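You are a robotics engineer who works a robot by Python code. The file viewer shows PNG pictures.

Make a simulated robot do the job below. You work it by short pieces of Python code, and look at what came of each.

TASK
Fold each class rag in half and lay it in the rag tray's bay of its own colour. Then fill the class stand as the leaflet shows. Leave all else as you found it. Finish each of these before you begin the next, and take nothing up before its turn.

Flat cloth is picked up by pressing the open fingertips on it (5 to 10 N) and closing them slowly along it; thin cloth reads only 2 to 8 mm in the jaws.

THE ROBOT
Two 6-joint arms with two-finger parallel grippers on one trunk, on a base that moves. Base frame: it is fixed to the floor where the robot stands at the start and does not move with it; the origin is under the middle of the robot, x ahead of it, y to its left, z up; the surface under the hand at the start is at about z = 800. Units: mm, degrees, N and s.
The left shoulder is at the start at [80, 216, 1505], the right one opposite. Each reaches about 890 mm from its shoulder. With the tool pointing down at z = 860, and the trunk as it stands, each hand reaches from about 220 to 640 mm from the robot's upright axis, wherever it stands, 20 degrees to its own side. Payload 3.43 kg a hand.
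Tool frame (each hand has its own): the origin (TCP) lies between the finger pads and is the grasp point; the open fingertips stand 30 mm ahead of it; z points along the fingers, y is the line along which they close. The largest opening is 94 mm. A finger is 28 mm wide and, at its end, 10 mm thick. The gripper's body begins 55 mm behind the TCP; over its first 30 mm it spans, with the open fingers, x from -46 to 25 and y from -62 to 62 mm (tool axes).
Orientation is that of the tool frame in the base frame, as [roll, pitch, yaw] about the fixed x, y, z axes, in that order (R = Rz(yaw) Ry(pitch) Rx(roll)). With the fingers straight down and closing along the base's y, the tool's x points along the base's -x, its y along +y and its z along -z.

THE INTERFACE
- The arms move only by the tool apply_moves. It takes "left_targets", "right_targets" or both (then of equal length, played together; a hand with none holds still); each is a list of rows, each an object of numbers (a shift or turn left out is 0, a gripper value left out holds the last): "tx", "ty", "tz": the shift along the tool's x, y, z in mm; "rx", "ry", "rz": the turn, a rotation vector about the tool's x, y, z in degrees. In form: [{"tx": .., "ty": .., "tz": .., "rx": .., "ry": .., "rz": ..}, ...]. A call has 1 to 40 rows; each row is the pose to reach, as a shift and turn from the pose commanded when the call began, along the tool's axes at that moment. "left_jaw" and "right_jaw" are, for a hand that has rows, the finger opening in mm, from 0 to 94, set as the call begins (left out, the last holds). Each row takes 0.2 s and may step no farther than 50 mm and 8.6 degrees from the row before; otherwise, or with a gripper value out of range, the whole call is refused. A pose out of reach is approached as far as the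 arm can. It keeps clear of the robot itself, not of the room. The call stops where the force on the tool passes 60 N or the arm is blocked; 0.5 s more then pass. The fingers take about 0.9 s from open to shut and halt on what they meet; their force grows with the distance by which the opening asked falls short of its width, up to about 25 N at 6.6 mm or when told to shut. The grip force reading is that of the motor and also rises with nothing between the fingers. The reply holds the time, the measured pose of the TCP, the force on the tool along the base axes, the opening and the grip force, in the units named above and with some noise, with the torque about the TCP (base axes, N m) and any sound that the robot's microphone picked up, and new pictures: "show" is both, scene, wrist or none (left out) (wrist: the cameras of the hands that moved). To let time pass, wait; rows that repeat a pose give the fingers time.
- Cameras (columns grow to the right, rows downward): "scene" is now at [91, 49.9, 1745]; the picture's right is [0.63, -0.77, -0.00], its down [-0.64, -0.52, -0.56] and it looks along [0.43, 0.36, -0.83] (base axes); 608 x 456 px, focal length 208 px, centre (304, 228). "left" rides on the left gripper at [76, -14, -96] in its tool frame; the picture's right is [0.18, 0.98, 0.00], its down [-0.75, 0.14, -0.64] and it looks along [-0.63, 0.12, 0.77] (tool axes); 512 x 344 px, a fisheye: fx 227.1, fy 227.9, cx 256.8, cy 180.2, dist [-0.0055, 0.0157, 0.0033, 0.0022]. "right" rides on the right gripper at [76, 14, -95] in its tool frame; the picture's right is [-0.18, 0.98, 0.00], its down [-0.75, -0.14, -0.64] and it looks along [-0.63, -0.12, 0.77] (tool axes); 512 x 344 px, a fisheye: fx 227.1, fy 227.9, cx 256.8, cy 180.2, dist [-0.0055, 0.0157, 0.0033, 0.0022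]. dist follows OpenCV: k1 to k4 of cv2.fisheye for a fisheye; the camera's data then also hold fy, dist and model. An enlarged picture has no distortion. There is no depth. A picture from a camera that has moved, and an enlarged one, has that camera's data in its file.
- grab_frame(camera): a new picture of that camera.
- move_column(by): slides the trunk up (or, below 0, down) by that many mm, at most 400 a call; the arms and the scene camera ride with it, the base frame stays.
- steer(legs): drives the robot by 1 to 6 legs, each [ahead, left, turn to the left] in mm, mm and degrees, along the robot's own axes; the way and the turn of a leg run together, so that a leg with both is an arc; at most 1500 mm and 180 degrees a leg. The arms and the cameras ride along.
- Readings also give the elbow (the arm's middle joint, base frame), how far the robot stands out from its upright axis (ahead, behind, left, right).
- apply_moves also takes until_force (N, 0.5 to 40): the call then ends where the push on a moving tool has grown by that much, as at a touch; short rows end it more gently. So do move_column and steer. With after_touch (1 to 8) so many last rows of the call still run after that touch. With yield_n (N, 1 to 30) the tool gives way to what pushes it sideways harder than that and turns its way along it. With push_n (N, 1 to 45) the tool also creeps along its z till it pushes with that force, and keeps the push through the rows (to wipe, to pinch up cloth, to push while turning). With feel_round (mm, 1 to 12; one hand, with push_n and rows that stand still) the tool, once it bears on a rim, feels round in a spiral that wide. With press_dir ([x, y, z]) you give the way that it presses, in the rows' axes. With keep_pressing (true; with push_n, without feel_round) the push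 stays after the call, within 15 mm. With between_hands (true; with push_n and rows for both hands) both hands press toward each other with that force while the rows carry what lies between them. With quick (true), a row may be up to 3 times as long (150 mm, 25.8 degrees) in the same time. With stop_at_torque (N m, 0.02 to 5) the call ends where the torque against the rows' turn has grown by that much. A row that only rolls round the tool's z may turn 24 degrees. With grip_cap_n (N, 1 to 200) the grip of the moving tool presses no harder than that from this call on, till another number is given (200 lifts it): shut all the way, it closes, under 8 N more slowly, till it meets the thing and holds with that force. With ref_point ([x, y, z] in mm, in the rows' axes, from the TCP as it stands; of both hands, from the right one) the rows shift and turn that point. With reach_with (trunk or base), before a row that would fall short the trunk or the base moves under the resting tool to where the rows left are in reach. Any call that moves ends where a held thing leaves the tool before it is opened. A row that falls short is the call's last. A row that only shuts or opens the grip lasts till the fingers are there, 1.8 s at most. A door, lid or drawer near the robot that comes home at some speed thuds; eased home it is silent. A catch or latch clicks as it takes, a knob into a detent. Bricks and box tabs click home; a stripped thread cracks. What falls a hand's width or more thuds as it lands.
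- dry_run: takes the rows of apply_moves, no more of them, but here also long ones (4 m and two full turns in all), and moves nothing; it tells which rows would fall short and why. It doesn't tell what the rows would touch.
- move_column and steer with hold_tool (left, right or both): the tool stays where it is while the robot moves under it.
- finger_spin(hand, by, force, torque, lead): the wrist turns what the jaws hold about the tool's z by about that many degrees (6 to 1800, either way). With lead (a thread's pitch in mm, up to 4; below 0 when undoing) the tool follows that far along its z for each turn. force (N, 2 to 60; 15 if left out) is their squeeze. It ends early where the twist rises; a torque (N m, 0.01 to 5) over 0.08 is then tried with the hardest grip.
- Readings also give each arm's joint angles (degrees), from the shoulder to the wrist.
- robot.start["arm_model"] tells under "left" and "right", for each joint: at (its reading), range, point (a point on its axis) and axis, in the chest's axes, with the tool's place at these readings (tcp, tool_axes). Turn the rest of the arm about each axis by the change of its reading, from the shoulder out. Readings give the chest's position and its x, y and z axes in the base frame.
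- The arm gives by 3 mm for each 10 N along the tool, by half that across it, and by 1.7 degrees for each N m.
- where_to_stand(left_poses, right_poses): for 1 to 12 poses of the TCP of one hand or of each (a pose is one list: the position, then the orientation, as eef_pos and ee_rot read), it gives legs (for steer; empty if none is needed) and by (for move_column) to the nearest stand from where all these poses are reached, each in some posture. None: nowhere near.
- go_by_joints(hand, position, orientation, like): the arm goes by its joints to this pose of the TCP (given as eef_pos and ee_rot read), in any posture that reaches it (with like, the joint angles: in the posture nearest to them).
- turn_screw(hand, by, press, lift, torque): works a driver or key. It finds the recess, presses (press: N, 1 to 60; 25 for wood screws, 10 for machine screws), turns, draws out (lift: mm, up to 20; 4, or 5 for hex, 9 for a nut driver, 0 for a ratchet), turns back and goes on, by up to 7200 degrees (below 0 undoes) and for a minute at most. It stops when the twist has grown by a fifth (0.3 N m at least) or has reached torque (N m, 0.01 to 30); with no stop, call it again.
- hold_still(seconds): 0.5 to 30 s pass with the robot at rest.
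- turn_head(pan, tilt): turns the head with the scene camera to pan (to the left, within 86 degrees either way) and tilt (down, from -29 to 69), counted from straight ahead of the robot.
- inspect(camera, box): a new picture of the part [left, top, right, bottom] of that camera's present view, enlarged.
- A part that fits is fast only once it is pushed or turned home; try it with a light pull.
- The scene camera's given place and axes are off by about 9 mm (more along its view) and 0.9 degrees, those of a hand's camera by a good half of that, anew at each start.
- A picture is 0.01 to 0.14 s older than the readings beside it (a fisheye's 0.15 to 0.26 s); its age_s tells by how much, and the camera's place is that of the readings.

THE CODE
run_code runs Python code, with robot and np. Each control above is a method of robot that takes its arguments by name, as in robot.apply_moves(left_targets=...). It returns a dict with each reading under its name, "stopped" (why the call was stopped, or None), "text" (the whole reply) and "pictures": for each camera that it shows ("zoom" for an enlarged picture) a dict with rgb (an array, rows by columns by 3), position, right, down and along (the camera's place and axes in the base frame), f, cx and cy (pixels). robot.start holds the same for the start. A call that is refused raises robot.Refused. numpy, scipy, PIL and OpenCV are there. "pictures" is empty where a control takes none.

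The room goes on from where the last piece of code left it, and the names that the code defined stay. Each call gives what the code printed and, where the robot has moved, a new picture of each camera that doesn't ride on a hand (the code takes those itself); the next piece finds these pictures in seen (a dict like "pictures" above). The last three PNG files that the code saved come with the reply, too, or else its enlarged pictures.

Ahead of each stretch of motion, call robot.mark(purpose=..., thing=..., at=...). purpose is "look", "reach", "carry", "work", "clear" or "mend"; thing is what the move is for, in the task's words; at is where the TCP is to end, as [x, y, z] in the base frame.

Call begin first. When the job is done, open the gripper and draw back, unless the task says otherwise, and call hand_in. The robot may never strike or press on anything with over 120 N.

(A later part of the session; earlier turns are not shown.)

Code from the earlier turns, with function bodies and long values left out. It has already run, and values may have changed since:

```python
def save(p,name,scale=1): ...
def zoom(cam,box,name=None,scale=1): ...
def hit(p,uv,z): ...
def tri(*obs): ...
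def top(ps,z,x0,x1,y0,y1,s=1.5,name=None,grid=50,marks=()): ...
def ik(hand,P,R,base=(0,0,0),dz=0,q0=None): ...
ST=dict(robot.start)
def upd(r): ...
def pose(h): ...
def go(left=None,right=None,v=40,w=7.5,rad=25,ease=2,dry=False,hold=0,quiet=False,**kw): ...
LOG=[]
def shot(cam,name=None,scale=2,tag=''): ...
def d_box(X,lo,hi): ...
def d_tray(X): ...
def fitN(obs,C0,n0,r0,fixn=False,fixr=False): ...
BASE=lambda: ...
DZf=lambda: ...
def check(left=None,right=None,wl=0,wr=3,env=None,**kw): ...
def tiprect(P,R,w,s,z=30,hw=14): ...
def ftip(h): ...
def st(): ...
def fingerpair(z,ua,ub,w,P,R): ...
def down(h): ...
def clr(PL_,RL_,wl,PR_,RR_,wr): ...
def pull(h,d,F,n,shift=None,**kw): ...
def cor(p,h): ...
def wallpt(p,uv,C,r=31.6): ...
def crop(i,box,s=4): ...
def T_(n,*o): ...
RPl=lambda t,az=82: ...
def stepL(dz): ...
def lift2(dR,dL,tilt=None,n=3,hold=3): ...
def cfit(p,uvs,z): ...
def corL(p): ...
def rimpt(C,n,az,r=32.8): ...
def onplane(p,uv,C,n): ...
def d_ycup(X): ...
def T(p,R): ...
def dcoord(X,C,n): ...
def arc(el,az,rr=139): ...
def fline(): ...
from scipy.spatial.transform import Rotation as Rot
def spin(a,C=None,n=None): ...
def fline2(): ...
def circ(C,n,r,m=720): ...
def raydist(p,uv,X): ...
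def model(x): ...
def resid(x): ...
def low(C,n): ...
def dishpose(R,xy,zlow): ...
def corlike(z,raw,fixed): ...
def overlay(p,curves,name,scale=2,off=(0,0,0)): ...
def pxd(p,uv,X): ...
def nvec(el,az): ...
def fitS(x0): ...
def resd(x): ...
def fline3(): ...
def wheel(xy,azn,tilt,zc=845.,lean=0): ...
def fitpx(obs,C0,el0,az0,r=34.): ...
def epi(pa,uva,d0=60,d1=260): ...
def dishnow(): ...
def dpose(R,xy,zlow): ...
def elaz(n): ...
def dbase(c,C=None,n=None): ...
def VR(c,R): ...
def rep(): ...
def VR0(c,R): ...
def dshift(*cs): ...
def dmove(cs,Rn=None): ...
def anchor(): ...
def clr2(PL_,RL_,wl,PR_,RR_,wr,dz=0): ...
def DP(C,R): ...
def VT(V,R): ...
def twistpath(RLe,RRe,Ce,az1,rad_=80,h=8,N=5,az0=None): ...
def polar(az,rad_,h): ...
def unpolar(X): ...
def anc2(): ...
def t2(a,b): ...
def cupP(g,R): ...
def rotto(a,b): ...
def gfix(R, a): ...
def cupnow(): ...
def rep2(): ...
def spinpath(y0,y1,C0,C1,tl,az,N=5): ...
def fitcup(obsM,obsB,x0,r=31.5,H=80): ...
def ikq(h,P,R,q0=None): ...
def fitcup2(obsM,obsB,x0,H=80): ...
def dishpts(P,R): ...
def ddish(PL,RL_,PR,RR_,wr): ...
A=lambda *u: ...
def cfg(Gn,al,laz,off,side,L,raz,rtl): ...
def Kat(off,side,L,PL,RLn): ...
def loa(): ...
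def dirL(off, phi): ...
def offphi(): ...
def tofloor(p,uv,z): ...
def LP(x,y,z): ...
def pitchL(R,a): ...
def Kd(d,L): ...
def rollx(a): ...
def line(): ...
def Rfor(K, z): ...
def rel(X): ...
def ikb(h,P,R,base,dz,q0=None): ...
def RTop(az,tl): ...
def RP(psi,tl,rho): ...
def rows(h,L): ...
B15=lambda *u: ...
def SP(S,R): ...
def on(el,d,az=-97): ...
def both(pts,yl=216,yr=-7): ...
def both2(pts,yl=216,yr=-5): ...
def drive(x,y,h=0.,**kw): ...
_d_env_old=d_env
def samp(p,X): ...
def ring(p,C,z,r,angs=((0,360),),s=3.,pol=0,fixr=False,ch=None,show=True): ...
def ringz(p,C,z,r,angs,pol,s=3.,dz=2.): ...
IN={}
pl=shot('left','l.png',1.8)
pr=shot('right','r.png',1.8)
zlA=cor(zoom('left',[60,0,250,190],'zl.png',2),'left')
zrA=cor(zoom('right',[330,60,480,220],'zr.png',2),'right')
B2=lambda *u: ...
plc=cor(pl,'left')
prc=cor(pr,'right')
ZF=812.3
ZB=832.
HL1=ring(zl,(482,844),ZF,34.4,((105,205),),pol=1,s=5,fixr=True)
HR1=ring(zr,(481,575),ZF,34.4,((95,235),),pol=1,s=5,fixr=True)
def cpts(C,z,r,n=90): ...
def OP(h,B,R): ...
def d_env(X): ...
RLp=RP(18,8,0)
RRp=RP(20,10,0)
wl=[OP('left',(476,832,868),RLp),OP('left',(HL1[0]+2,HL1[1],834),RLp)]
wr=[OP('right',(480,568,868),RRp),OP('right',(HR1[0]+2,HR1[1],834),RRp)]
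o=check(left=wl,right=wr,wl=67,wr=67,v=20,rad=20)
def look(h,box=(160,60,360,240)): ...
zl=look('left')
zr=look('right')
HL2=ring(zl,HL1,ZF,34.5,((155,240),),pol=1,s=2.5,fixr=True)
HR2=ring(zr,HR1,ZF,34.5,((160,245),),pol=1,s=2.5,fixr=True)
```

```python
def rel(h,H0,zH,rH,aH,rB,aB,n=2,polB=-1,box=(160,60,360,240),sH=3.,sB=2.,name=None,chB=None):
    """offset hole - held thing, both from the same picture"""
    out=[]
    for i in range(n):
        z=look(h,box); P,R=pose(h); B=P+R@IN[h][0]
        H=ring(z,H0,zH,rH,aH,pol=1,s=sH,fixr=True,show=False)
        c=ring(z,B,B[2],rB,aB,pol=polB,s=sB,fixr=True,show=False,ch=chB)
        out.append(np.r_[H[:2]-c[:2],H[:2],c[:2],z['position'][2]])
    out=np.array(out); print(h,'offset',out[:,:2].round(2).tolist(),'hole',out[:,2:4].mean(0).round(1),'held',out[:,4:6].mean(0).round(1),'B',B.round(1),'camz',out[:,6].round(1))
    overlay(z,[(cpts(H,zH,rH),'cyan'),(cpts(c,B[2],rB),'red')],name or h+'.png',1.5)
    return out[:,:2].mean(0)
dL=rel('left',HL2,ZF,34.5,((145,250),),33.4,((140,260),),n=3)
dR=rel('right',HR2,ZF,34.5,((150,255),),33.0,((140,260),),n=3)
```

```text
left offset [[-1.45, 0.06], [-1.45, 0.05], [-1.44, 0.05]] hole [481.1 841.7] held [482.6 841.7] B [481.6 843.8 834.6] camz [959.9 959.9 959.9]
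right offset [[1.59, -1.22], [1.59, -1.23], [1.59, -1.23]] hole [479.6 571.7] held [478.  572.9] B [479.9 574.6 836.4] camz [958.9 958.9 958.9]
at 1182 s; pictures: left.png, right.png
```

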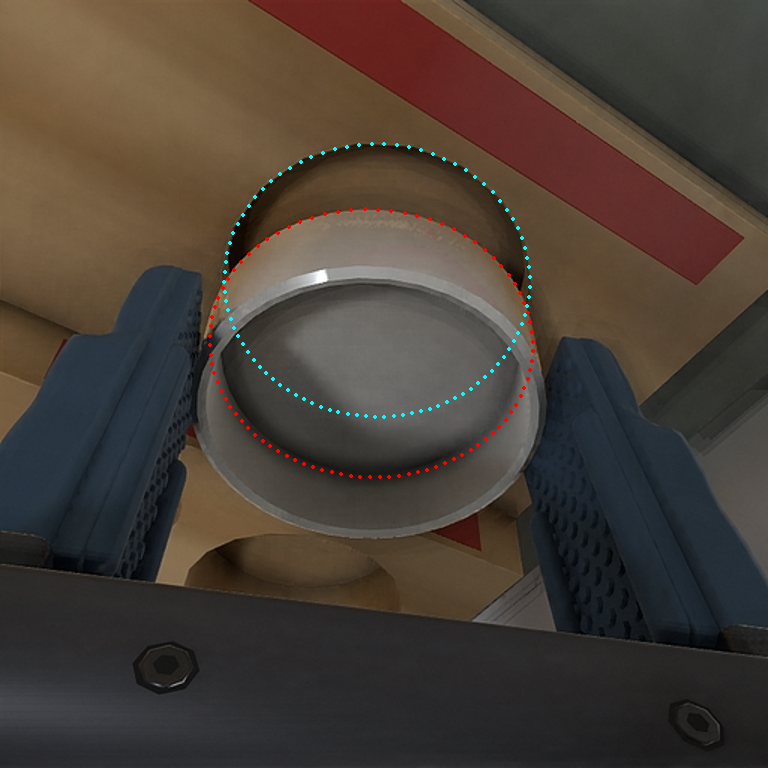

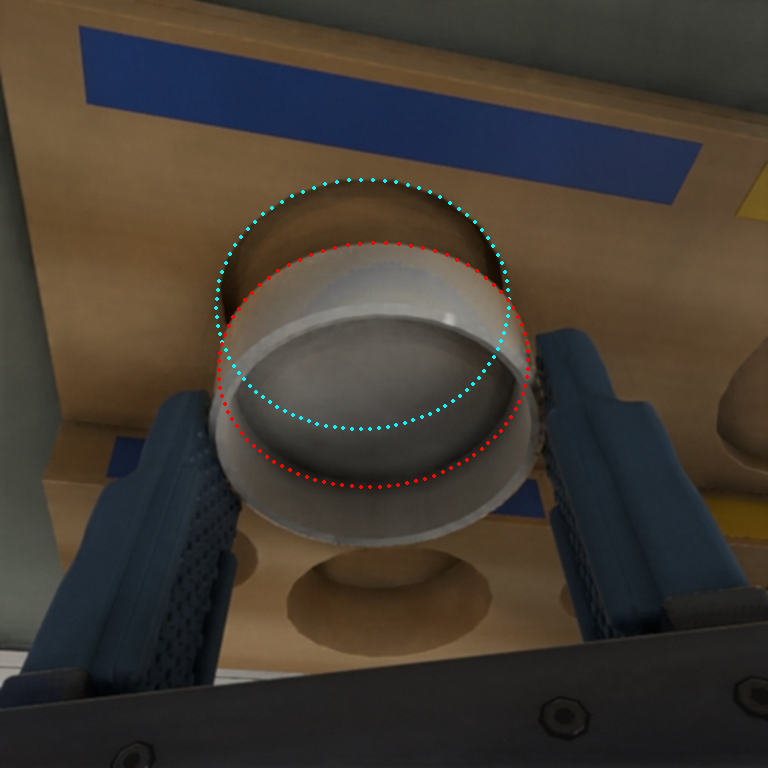

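```python
def camR(p): return np.c_[p['right'],p['down'],p['along']]
MT={}
for h in('left','right'):
    L=[p for p in LOG if p.get('cam')==h and 'tool' in p]
    Rs=Rot.from_matrix([p['tool'][1].T@camR(p) for p in L]); ts=np.array([p['tool'][1].T@(np.array(p['position'])-p['tool'][0]) for p in L])
    m=np.linalg.norm(ts-np.median(ts,0),axis=1)<3
    MT[h]=(ts[m].mean(0),Rs[m].mean().as_matrix()); print(h,m.sum(),len(L),ts[m].mean(0).round(2),ts[m].std(0).round(2),np.degrees((Rs[m]*Rs[m].mean().inv()).magnitude()).mean().round(2))
def sync():
    """refresh both tool poses from the hand cameras' data"""
    for h in('left','right'):
        p=robot.grab_frame(camera=h)['pictures'][h]; R=Rot.from_matrix(camR(p)@MT[h][1].T).as_matrix(); P=np.array(p['position'])-R@MT[h][0]
        ST[h+'_eef_pos']=P.tolist(); ST[h+'_ee_rot']=Rot.from_matrix(R).as_euler('xyz',degrees=True).tolist()
print(pose('left')[0],pose('right')[0]); sync(); print(pose('left')[0],pose('right')[0])
def inhand(h,r,angs,pol=-1,s=2.5,box=(160,60,360,240),ch=None):
    z=look(h,box); P,R=pose(h); B=P+R@IN[h][0]
    a=ring(z,B,B[2],r,angs,s=s,pol=pol,show=False,ch=ch); zz=B[2]; cp=np.array(z['position'])
    for i in range(3):
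        zz=cp[2]-(cp[2]-zz)*r/a[2]; C=cp[:2]+(a[:2]-cp[:2])*r/a[2]; a=ring(z,C,zz,r,angs,s=1.2,pol=pol,show=(i==2),ch=ch)
    b=R.T@(np.r_[a[:2],zz]-P); print(h,'in hand',b.round(2),'was',IN[h][0].round(2)); IN[h]=(b,IN[h][1],r)
inhand('left',33.45,((130,270),)); inhand('right',33.45,((130,270),))
dL=rel('left',HL2,ZF,34.6,((145,250),),33.45,((130,270),),n=1)
dR=rel('right',HR2,ZF,34.6,((150,255),),33.45,((130,270),),n=1)
ring(look('left'),HL2,ZF,34.6,((130,262),),pol=1,s=1.5); ring(look('right'),HR2,ZF,34.6,((135,270),),pol=1,s=1.5)
```

```text
left 133 137 [ 76.7 -14.  -97. ] [0.8 1.  0.9] 0.12
right 138 138 [ 75.9  14.3 -95.3] [0.9 0.9 0.9] 0.13
[473.3 839.3 875.9] [473.9 571.3 877.2]
[474.  838.4 876.6] [473.4 571.  876.5]
ring z 836.4027818975405 C [481.9 841.3] r 33.45 n 47 med 0.01 inl 1.0
left in hand [-2.8  0.4 40.9] was [-3.4  1.8 42.2]
ring z 835.5411487603769 C [478.9 573.2] r 33.39 n 47 med 0.03 inl 1.0
right in hand [ 1.3 -0.1 41.4] was [ 0.5  0.7 41.3]
left offset [[-0.7, 0.49]] hole [481.2 841.8] held [481.9 841.3] B [481.9 841.3 836.4] camz [959.9]
right offset [[0.71, -1.44]] hole [479.7 571.8] held [479.  573.2] B [478.9 573.2 835.5] camz [958.9]
ring z 812.3 C [481.1 841.7] r 34.52 n 44 med 0.1 inl 0.95
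ring z 812.3 C [478.9 571.5] r 33.88 n 45 med 0.1 inl 0.98
at 1182 s; pictures: left.png, right.png
```

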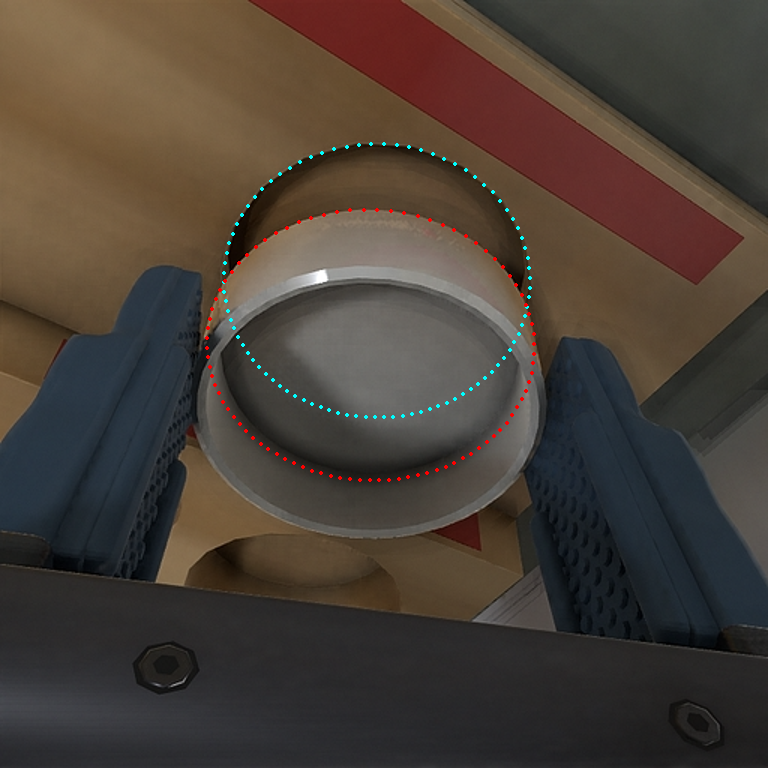

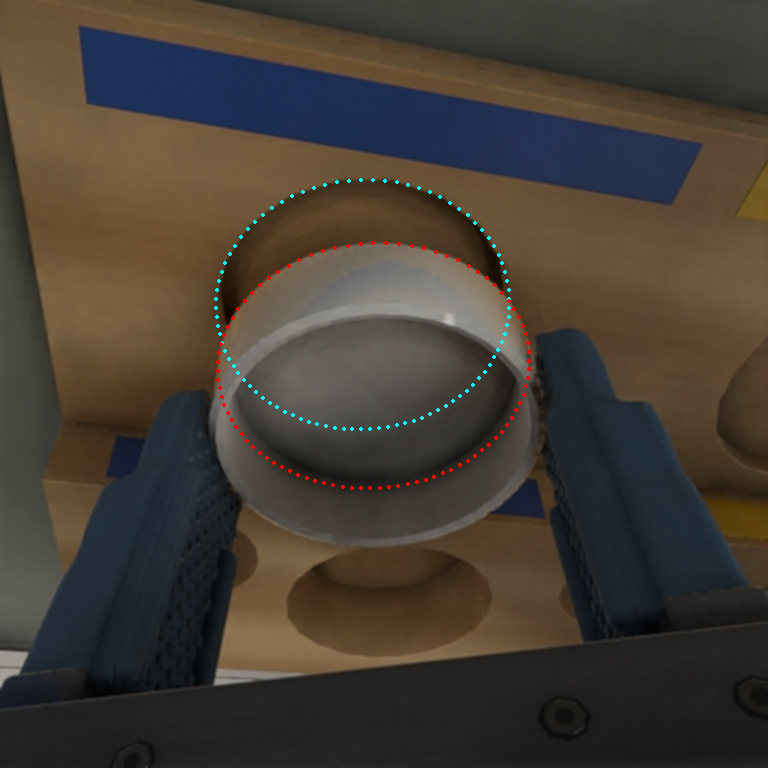

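```python
def Bnow(h): P,R=pose(h); return P+R@IN[h][0]
def lower(T_,zs,F=2.5):
    """T_: {hand:(dx,dy)}; zs: heights of the held thing's foot, row by row"""
    a={}
    for h,d in T_.items():
        P,R=pose(h); B=Bnow(h); zz=zs[h] if isinstance(zs,dict) else zs
        a[h+'_targets']=rows(h,[(P+np.array([d[0],d[1],z-B[2]]),R) for z in zz])
    upd(robot.apply_moves(**a,until_force=F)); s=ST['stopped']; sync()
    print(s,[(h,Bnow(h).round(1),ST[h+'_wrist_force']) for h in T_])
robot.mark(purpose='carry',thing='dish',at=[float(x) for x in OP('left',(481.2,841.8,806.3),RLp)[0]])
lower({'left':dL,'right':(1.0,-1.3)},[830,823,817,813.5,811,808.5,806,803.5,801.5])
zl=look('left'); zr=look('right'); save(zl,'zl.png',1.5); save(zr,'zr.png',1.5)
```

```text
stopped in row 7 (right hand): the force on the tool changed by as much as was asked; the commanded pose now lies on the row's line, as far along as the tool got [('left', array([481.3, 839.9, 813.5]), [-0.2, 0.8, -1.4]), ('right', array([482.5, 571.7, 810.8]), [0.2, 0.1, -0.5])]
at 1184 s; pictures: scene, zl.png, zr.png
```

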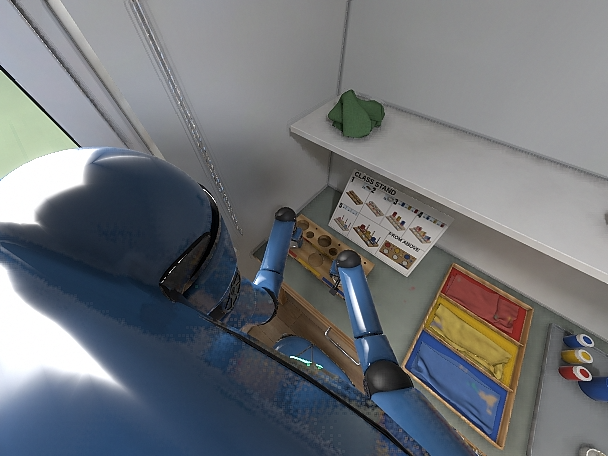

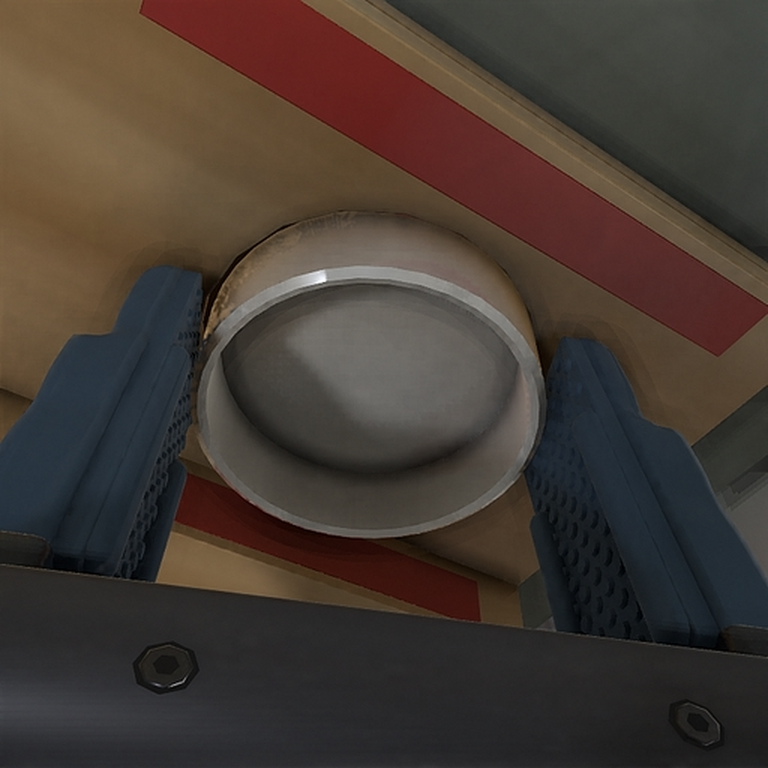

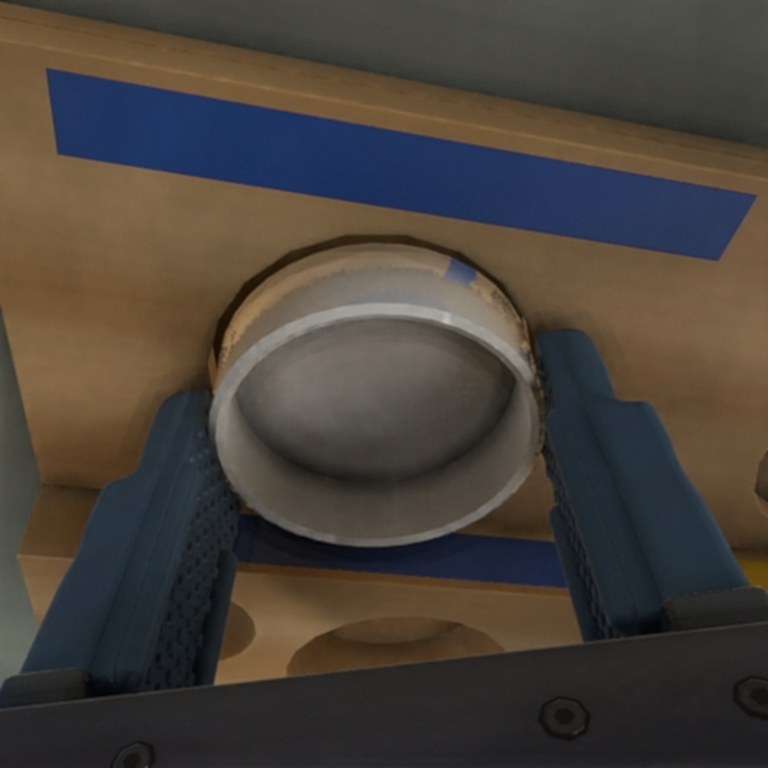

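```python
def azv(a): return np.array([np.cos(np.radians(a)),np.sin(np.radians(a))])
def lowrel(T_,dzs,F=2.5):
    a={}
    for h,d in T_.items():
        P,R=pose(h); a[h+'_targets']=rows(h,[(P+np.array([d[0],d[1],z]),R) for z in dzs])
    upd(robot.apply_moves(**a,until_force=F)); s=ST['stopped']
    print(s,[(h,Bnow(h).round(1),ST[h+'_wrist_force']) for h in T_])
lowrel({'left':0.8*azv(18)-0.3*azv(108),'right':-1.2*azv(20)-0.4*azv(110)},[0.3,-1.5,-3.5,-5.5,-7.5,-9.5])
zl=look('left'); zr=look('right'); save(zl,'zl.png',1.5); save(zr,'zr.png',1.5)
```

```text
stopped in row 3 (left hand): the force on the tool changed by as much as was asked; the commanded pose now lies on the row's line, as far along as the tool got [('left', array([481.3, 842. , 813.4]), [-0.6, 0.5, -0.5]), ('right', array([481.4, 572.4, 811.4]), [-0.2, -0.9, -1.1])]
at 1185 s; pictures: scene, zl.png, zr.png
```

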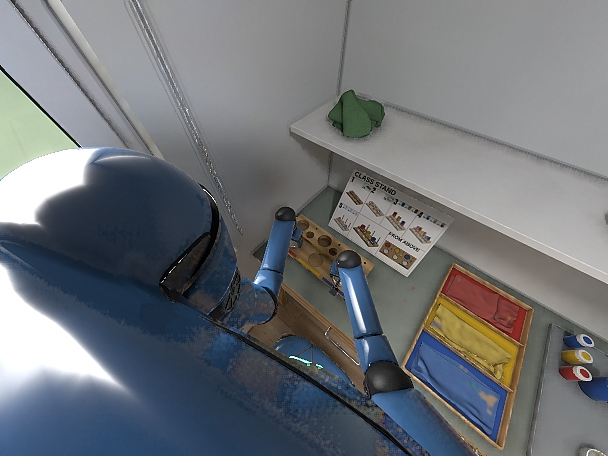

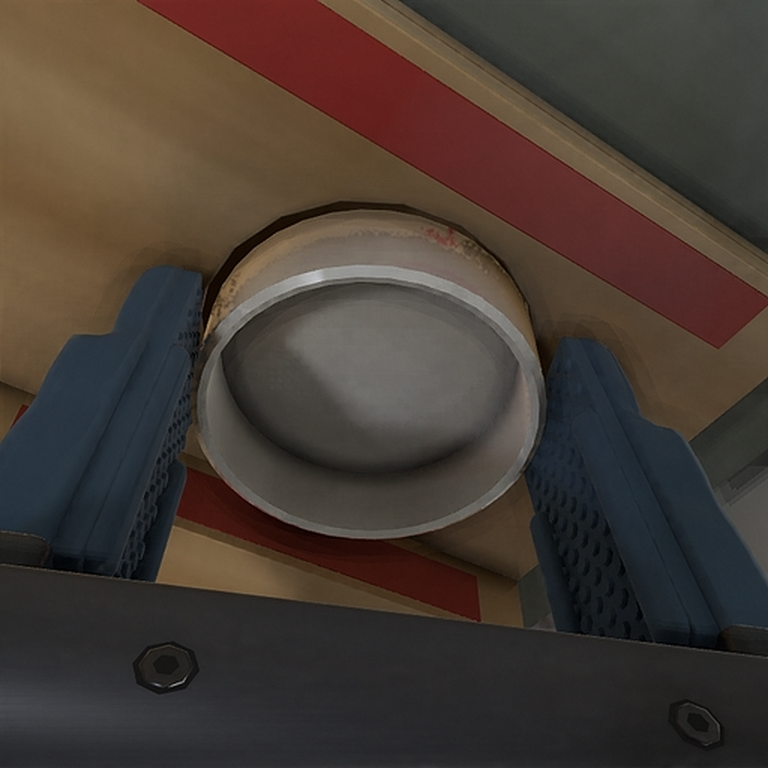

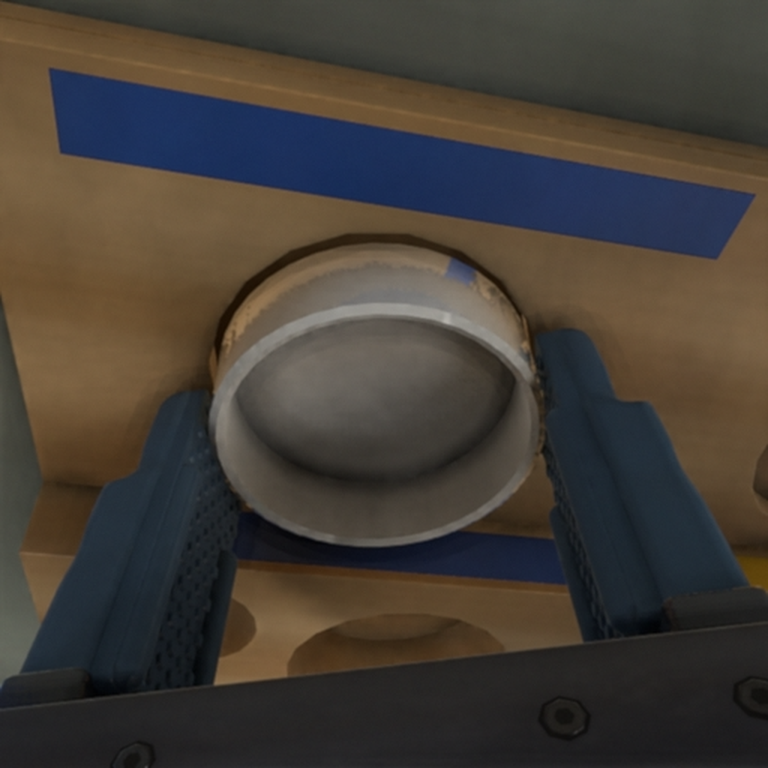

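```python
a={}
for h,d in (('left',-1.5*azv(18)-0.3*azv(108)),('right',-1.8*azv(20)-0.4*azv(110))):
    P,R=pose(h); a[h+'_targets']=rows(h,[(P+np.r_[d*s,0],R) for s in (0,.3,.6,1,1,1,1,1)])
robot.mark(purpose='work',thing='dish',at=[float(x) for x in OP('left',(481.2,841.8,806.3),RLp)[0]])
upd(robot.apply_moves(**a,push_n=3,press_dir=down('left')))
print(ST['stopped'],[(h,Bnow(h).round(1),ST[h+'_wrist_force']) for h in('left','right')])
zl=look('left'); zr=look('right'); save(zl,'zl.png',1.5); save(zr,'zr.png',1.5)
```

```text
None [('left', array([481.5, 840.7, 808.1]), [1.2, 0.3, 0.8]), ('right', array([479.3, 571.5, 807.4]), [-0.5, -0.4, 2.6])]
at 1187 s; pictures: scene, zl.png, zr.png
```

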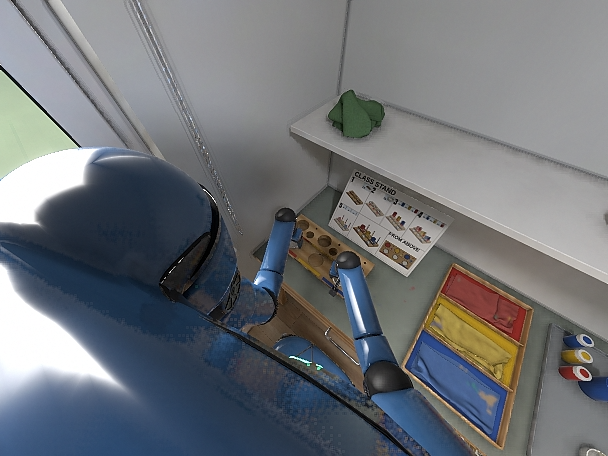

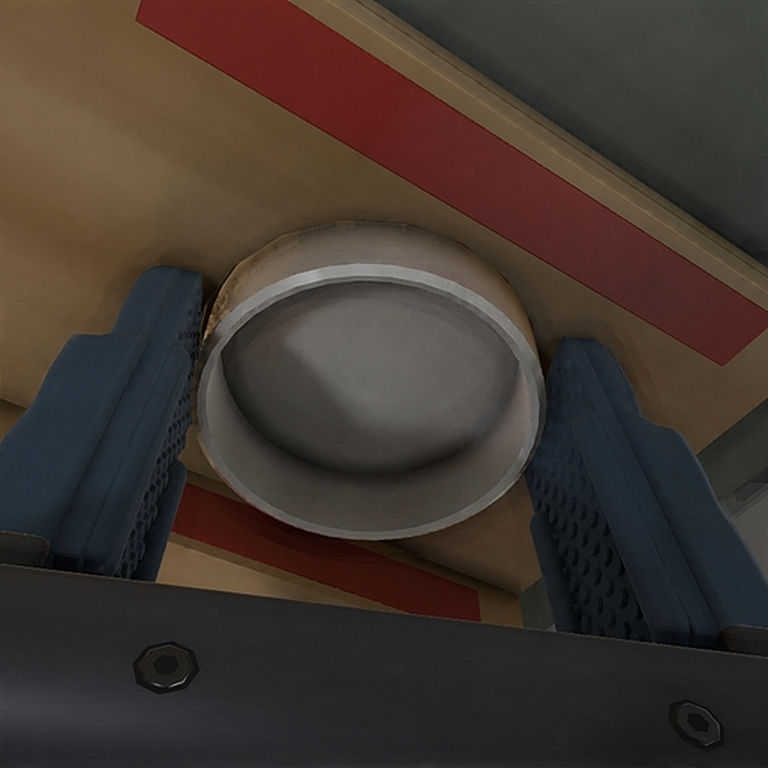

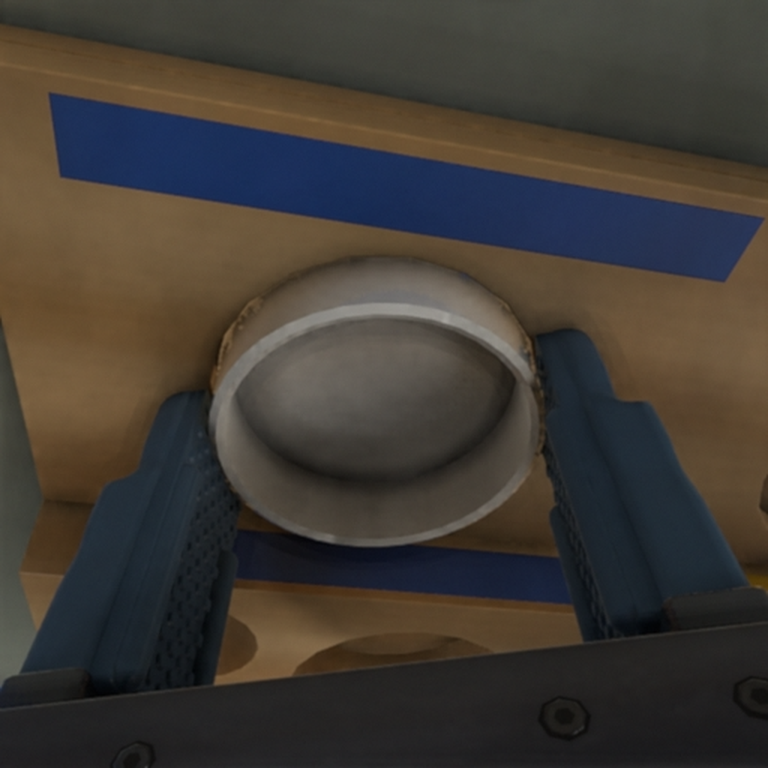

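```python
PL,RL_=pose('left'); PR,RR_=pose('right'); up=np.array([0,0,1.])
robot.mark(purpose='clear',thing='dish',at=[float(x) for x in PL+up*45])
upd(robot.apply_moves(left_targets=[{'tz':0}],right_targets=[{'tz':0}],left_jaw=80,right_jaw=80)); st()
go(left=[(PL+up*45,RL_)],right=[(PR+up*45,RR_)],v=22,ease=1,quiet=True)
zl=look('left',(140,40,380,260)); zr=look('right',(140,40,380,260)); save(zl,'zl.png',1.5); save(zr,'zr.png',1.5)
zs=zoom('scene',[270,200,380,320],'zs.png',1.5)
```

```text
t 1188.2 None | L tip [476.3 838.9 818.9] F [1.0, 0.3, 2.0] w 80.1 | R tip [478.5 571.7 818.9] F [-1.3, 1.2, 2.7] w 79.6
at 1189 s; pictures: scene, zl.png, zr.png, zs.png
```

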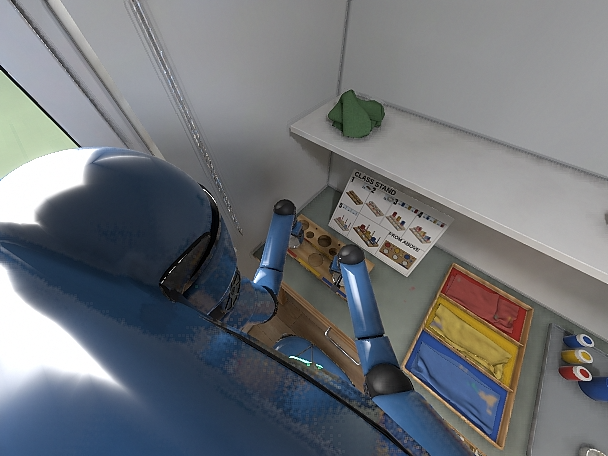

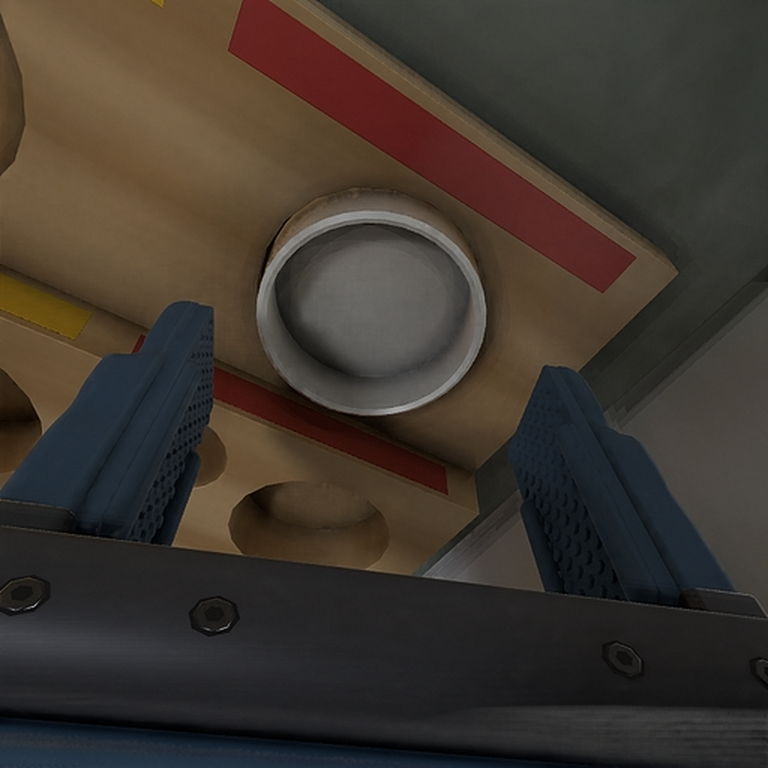

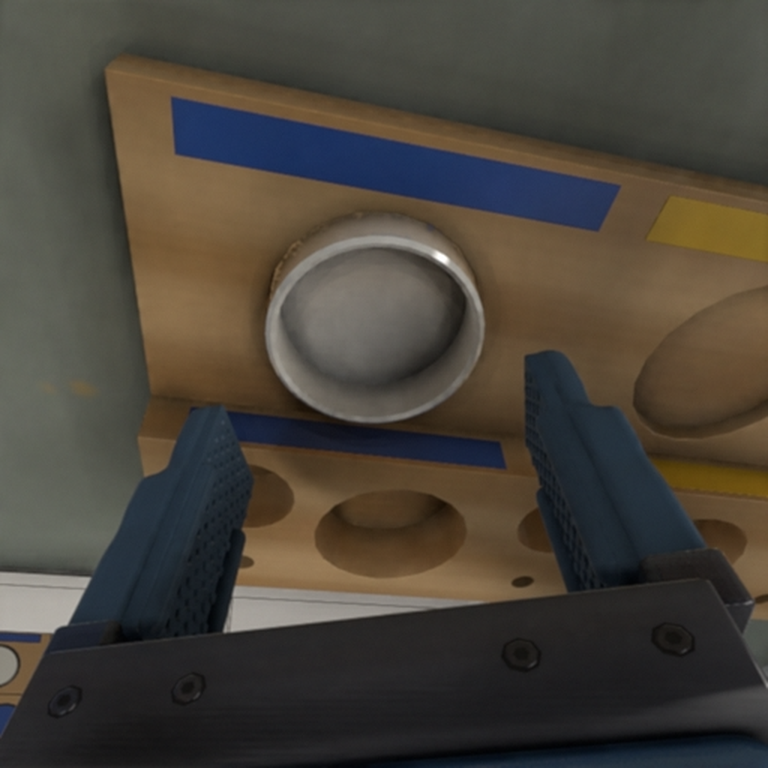

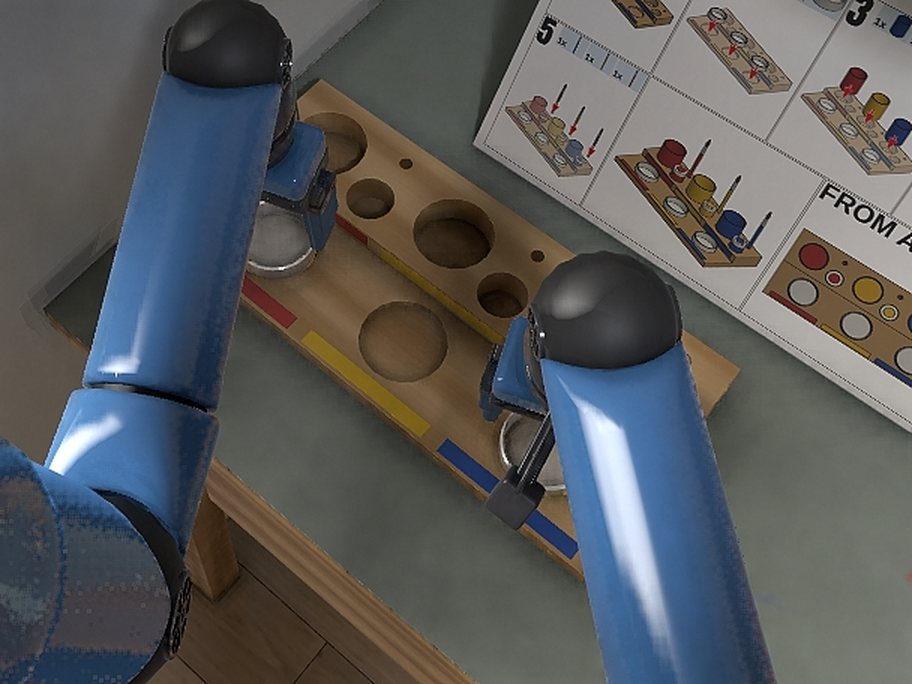

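```python
print(ringz(zl,(481,842),828,33.45,((-70,110),),-1)); ring(zl,(481,842),828,31.1,((110,290),),pol=1)
print(ringz(zr,(479,572),828,33.45,((-70,110),),-1)); ring(zr,(479,572),828,31.1,((110,290),),pol=1)
zl2=look('left',(40,60,330,250)); zr2=look('right',(170,80,470,250))
top([zl2],ZB,510,640,640,930,3.6,'t1.png',25); top([zr2],ZB,510,640,490,780,3.6,'t2.png',25)
```

```text
ring z 827.2956232360883 C [480.1 839.3] r 33.44 n 60 med 0.1 inl 0.95
[480.1 839.3 827.3]
ring z 828 C [480.2 839.5] r 30.1 n 54 med 0.02 inl 0.96
ring z 825.1660808327003 C [479.1 571.1] r 33.43 n 60 med 0.09 inl 1.0
[479.1 571.1 825.2]
ring z 828 C [477.8 571.5] r 30.64 n 58 med 0.2 inl 0.9
at 1189 s; pictures: t1.png, t2.png
```

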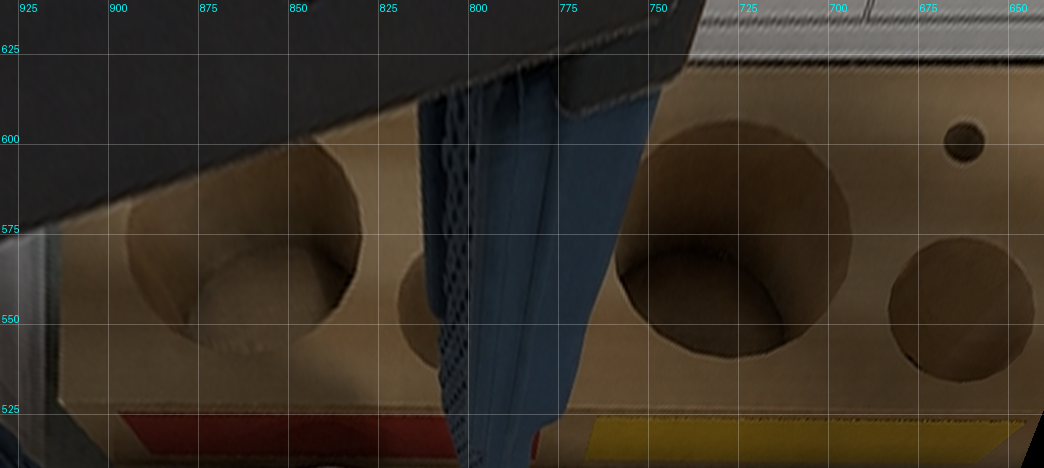

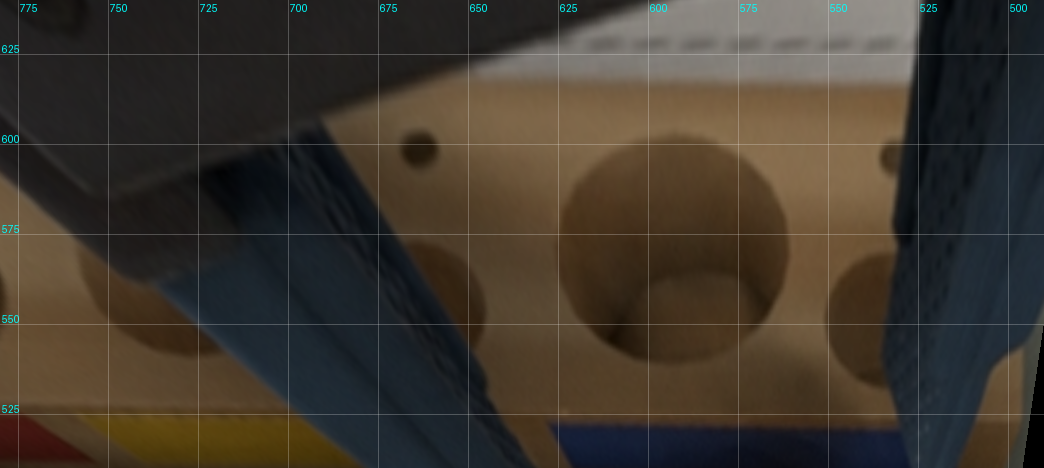

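```python
HOLE={'dish':{'blue':(479,572),'yellow':(479,707),'red':(481,841)},'cup':{'blue':(571,593),'yellow':(573.5,726.5),'red':(575.5,862)},'pot':{'blue':(551,531),'yellow':(554,663),'red':(556,799)},'brush':{'blue':(596.5,530),'yellow':(600,662.5),'red':(603,798)}}
b2=(40,-5,0); dz2=1332-1505.6
def ikat(h,P,R,base,dz):
    q,e,_=ik(h,P,R,base=base,dz=dz); return q.round()[[0,1,3,4,5,6]].tolist(),round(e,1)
for nm,(P_,R_) in (('D2',T((495,-264,815),RP(-45,12,0))),('D2 hov',T((486,-255,872),RP(-45,12,0))),('mid',T((640,200,890),RP(0,12,0))),('yel',T((477,705,818),RP(30,12,0))),('yel hov',T((474,700,870),RP(30,12,0))),('yel45',T((477,705,818),RP(45,12,0)))):
    print(nm,ikat('left',P_,R_,b2,dz2))
print('park',ikat('right',*T((520,-470,940),RP(-30,35,0)),b2,dz2))
off=np.array([ST['chest position'][0]-40,ST['chest position'][1]+5,0])
wl=[T((490,700,930),RP(5,9,0)),T((520,420,955),RP(-20,11,0)),T(np.array([486,-255,962])+off,RP(-45,12,0))]
wr=[T((500,430,940),RP(8,14,0)),T((545,170,1000),RP(-10,25,0)),T(np.array([520,-470,1030])+off,RP(-30,35,0))]
o=check(left=wl,right=wr,wl=80,wr=80,v=45,rad=60)
assert o[:,3:].min()>-1 and o[:,2].min()>15 and o[:,:2].min()>10
r=go(left=wl,right=wr,v=45,rad=60,dry=True); assert 'every row' in r['text']
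robot.mark(purpose='reach',thing='dish',at=[486.,-255.,900.])
go(left=wl,right=wr,v=45,rad=60,left_jaw=84,right_jaw=84)
r=drive(42,-3,0)
```

```text
D2 ([-52.0, 35.0, 60.0, -2.0, -83.0, 7.0], 0.0)
D2 hov ([-52.0, 33.0, 73.0, -2.0, -94.0, 7.0], 0.0)
mid ([-1.0, 22.0, 94.0, -0.0, -105.0, 1.0], 0.0)
yel ([56.0, 37.0, 57.0, 5.0, -83.0, -26.0], 0.0)
yel hov ([56.0, 36.0, 68.0, 5.0, -93.0, -25.0], 0.0)
yel45 ([55.0, 36.0, 59.0, 2.0, -83.0, -10.0], 0.0)
park ([33.0, 4.0, 123.0, 2.0, -92.0, -2.0], 0.0)
rows 18 min envL,envR,arms,-ikL,-ikR [41. 41. 78. -0. -0.] at [ 0  0 17 15  2]
dry 18 rows: every row is in reach
t 1193.6 stopped: None chest [  35.8  416.7 1422.3]
  left [475.4 167.  991.3] [179.9  11.8 135.1] F [-0.8  0.2 -0.8] w 84.3 g 0.0 q [-53.  34.  72.  -2. -94.   7.]
  right [ 501.1  -37.2 1055.3] [-179.8   34.9  150.2] F [-0.1  1.  -0.1] w 84.0 g 0.0 q [ 33.   3. 123.   2. -92.  -2.]
  > left joints allow a turn about the tool's z of: [180.0, -160.0]
  > right joints allow a turn about the tool's z of: [170.0, -170.0]
base [39.3, -5.5, -0.3] chest [33.2, -5.5, 1421.9] stopped None t 1196.9 stands out [511.0, 373.0, 323.0, 518.0]
at 1197 s; pictures: scene
```

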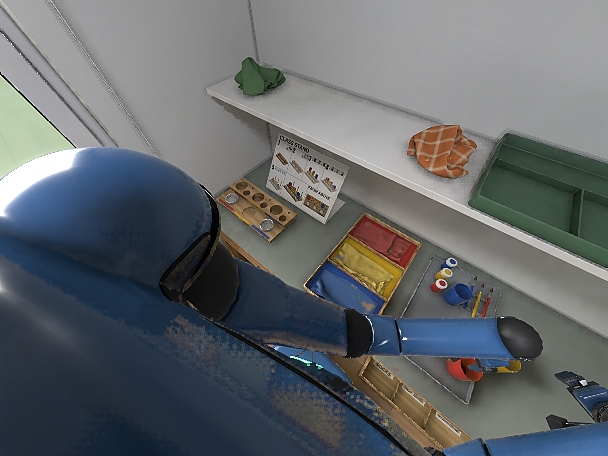

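```python
sync()
zl=look('left',(130,20,370,240)); save(zl,'zl.png',1.5)
top([zl],825,420,580,-380,-200,4,'top.png',10)
c=ring(zl,(495,-264),825,33.4,((-130,60),),pol=-1,s=6)
print(ftip('left'))
```

```text
ring z 825 C [ 493.1 -263.1] r 33.03 n 64 med 0.19 inl 0.81
[ 474.4 -268.6  961.9]
at 1197 s; pictures: zl.png, top.png
```

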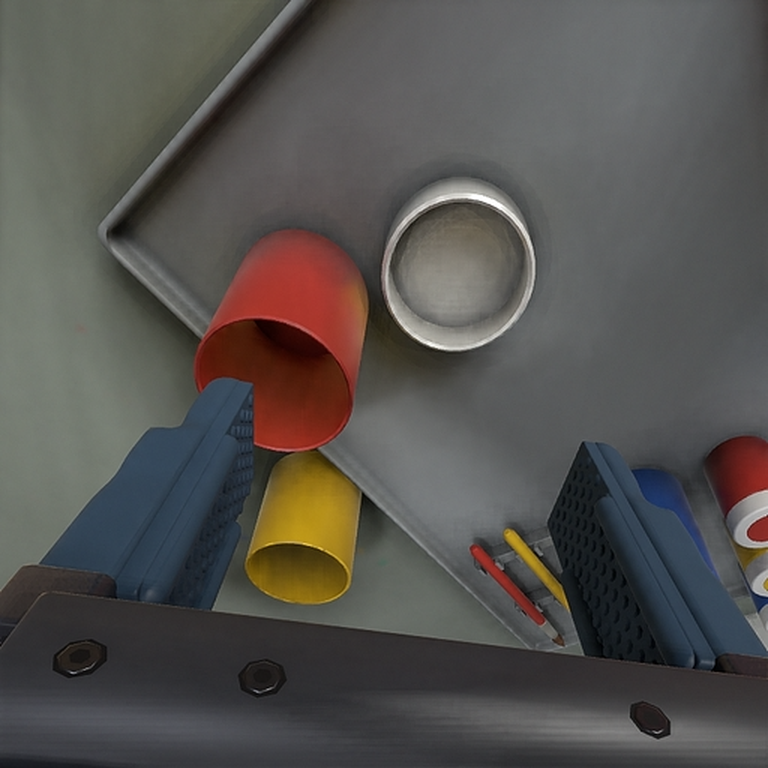

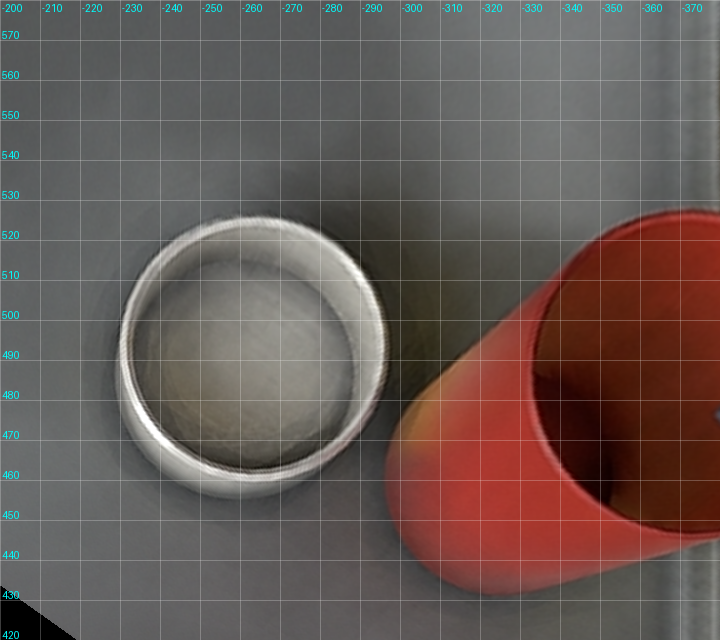

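```python
CRed=np.array([467.,-337.])
upd(robot.move_column(by=-58)); sync(); st()
R2=RP(-78,11,0); f=np.r_[azv(-78),0]; g=np.r_[c[:2],815]-f*1.0
wl=[T(g-f*13+up*80,RP(-70,11,0)),T(g-f*7+up*45,R2)]
o=check(left=wl,wl=80,wr=84,v=20,rad=15)
assert o[:,3:].min()>-1 and o[:,2].min()>15 and o[:,:2].min()>8
r=go(left=wl+[T(g,R2)],v=20,rad=15,dry=True); assert 'every row' in r['text']
go(left=wl,v=20,rad=15,left_jaw=79,quiet=True); sync(); st()
zl=look('left',(150,30,370,240)); c=ring(zl,c,825,33.4,((-150,0),),pol=-1,s=4); overlay(zl,[(cpts(c,825,c[2]),'cyan')],'zl.png',1.5)
```

```text
t 1198.2 None | L tip [ 474.  -271.9  903.5] F [-0.6, 0.8, 0.8] w 84.3 | R tip [ 506.2 -481.5  971.5] F [-0.5, 0.5, 0.5] w 84.0
rows 7 min envL,envR,arms,-ikL,-ikR [18. 82. 76. -0. -0.] at [1 0 0 4 0]
dry 10 rows: every row is in reach
t 1199.9 None | L tip [ 490.4 -253.8  860.3] F [-0.1, -0.3, 1.0] w 78.8 | R tip [ 506.  -481.5  970.8] F [-0.1, 0.2, 0.3] w 84.0
ring z 825 C [ 490.7 -261.4] r 31.72 n 50 med 0.08 inl 0.98
at 1200 s; pictures: scene, zl.png
```

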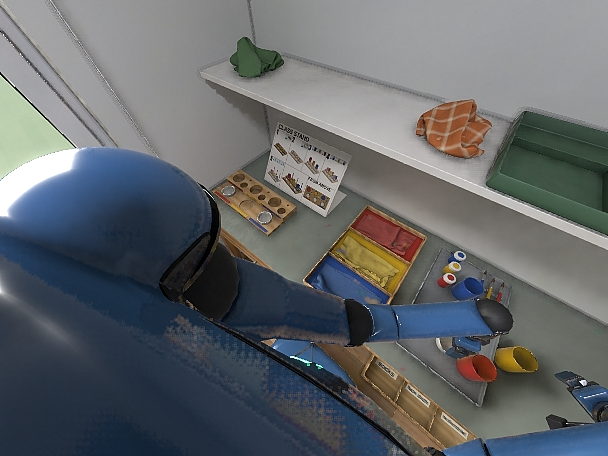

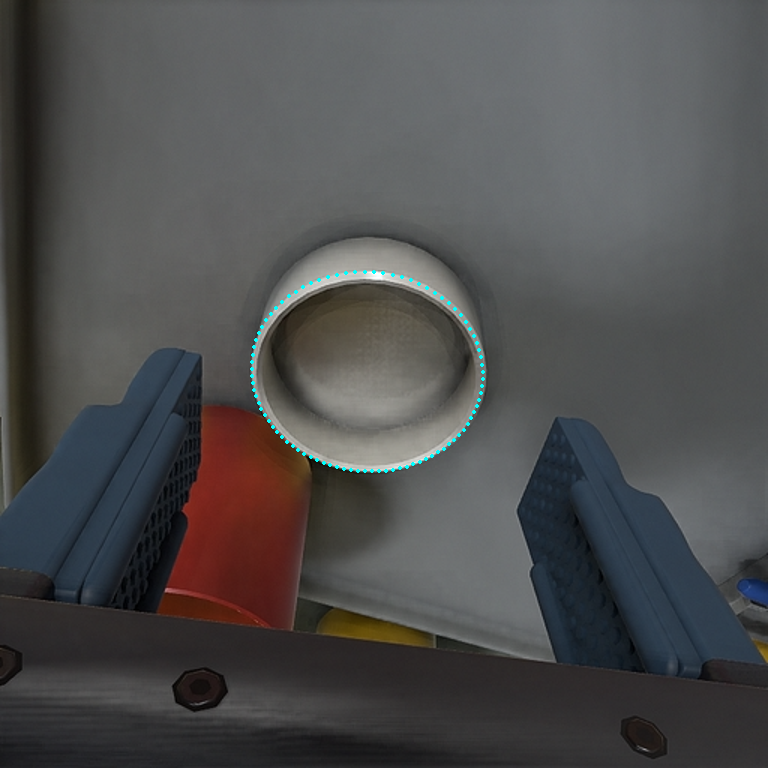

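```python
import inspect as _i
sync(); st()
```

```text
t 1199.9 None | L tip [ 490.4 -253.8  860.3] F [-0.1, -0.3, 1.0] w 78.8 | R tip [ 506.  -481.5  970.8] F [-0.1, 0.2, 0.3] w 84.0
at 1200 s; pictures: none, as the robot has not moved
```

```python
print(IN, HOLE)
print(pose('left')[0], R2.round(3))
zl=look('left',(150,60,370,260))
a=ringz(zl,np.array([490.7,-261.4]),825,33.45,((-150,0),),-1); print(a)
overlay(zl,[(cpts(a,a[2],33.45),'red')],'a.png',1.5)
shot('left','b.png',2)
```

```text
{'right': (array([ 1.3, -0.1, 41.4]), array([-0.2, -0. , -1. ]), 33.45), 'left': (array([-2.7,  0.4, 40.9]), array([-0.1, -0. , -1. ]), 33.45)} {'dish': {'blue': (479, 572), 'yellow': (479, 707), 'red': (481, 841)}, 'cup': {'blue': (571, 593), 'yellow': (573.5, 726.5), 'red': (575.5, 862)}, 'pot': {'blue': (551, 531), 'yellow': (554, 663), 'red': (556, 799)}, 'brush': {'blue': (596.5, 530), 'yellow': (600, 662.5), 'red': (603, 798)}}
[ 489.4 -248.3  889.8] [[-0.2  1.   0. ]
 [ 1.   0.2 -0.2]
 [-0.2  0.  -1. ]]
ring z 817.252021283698 C [ 492.4 -266.5] r 33.42 n 50 med 0.11 inl 0.96
[ 492.4 -266.5  817.3]
at 1200 s; pictures: a.png, b.png
```

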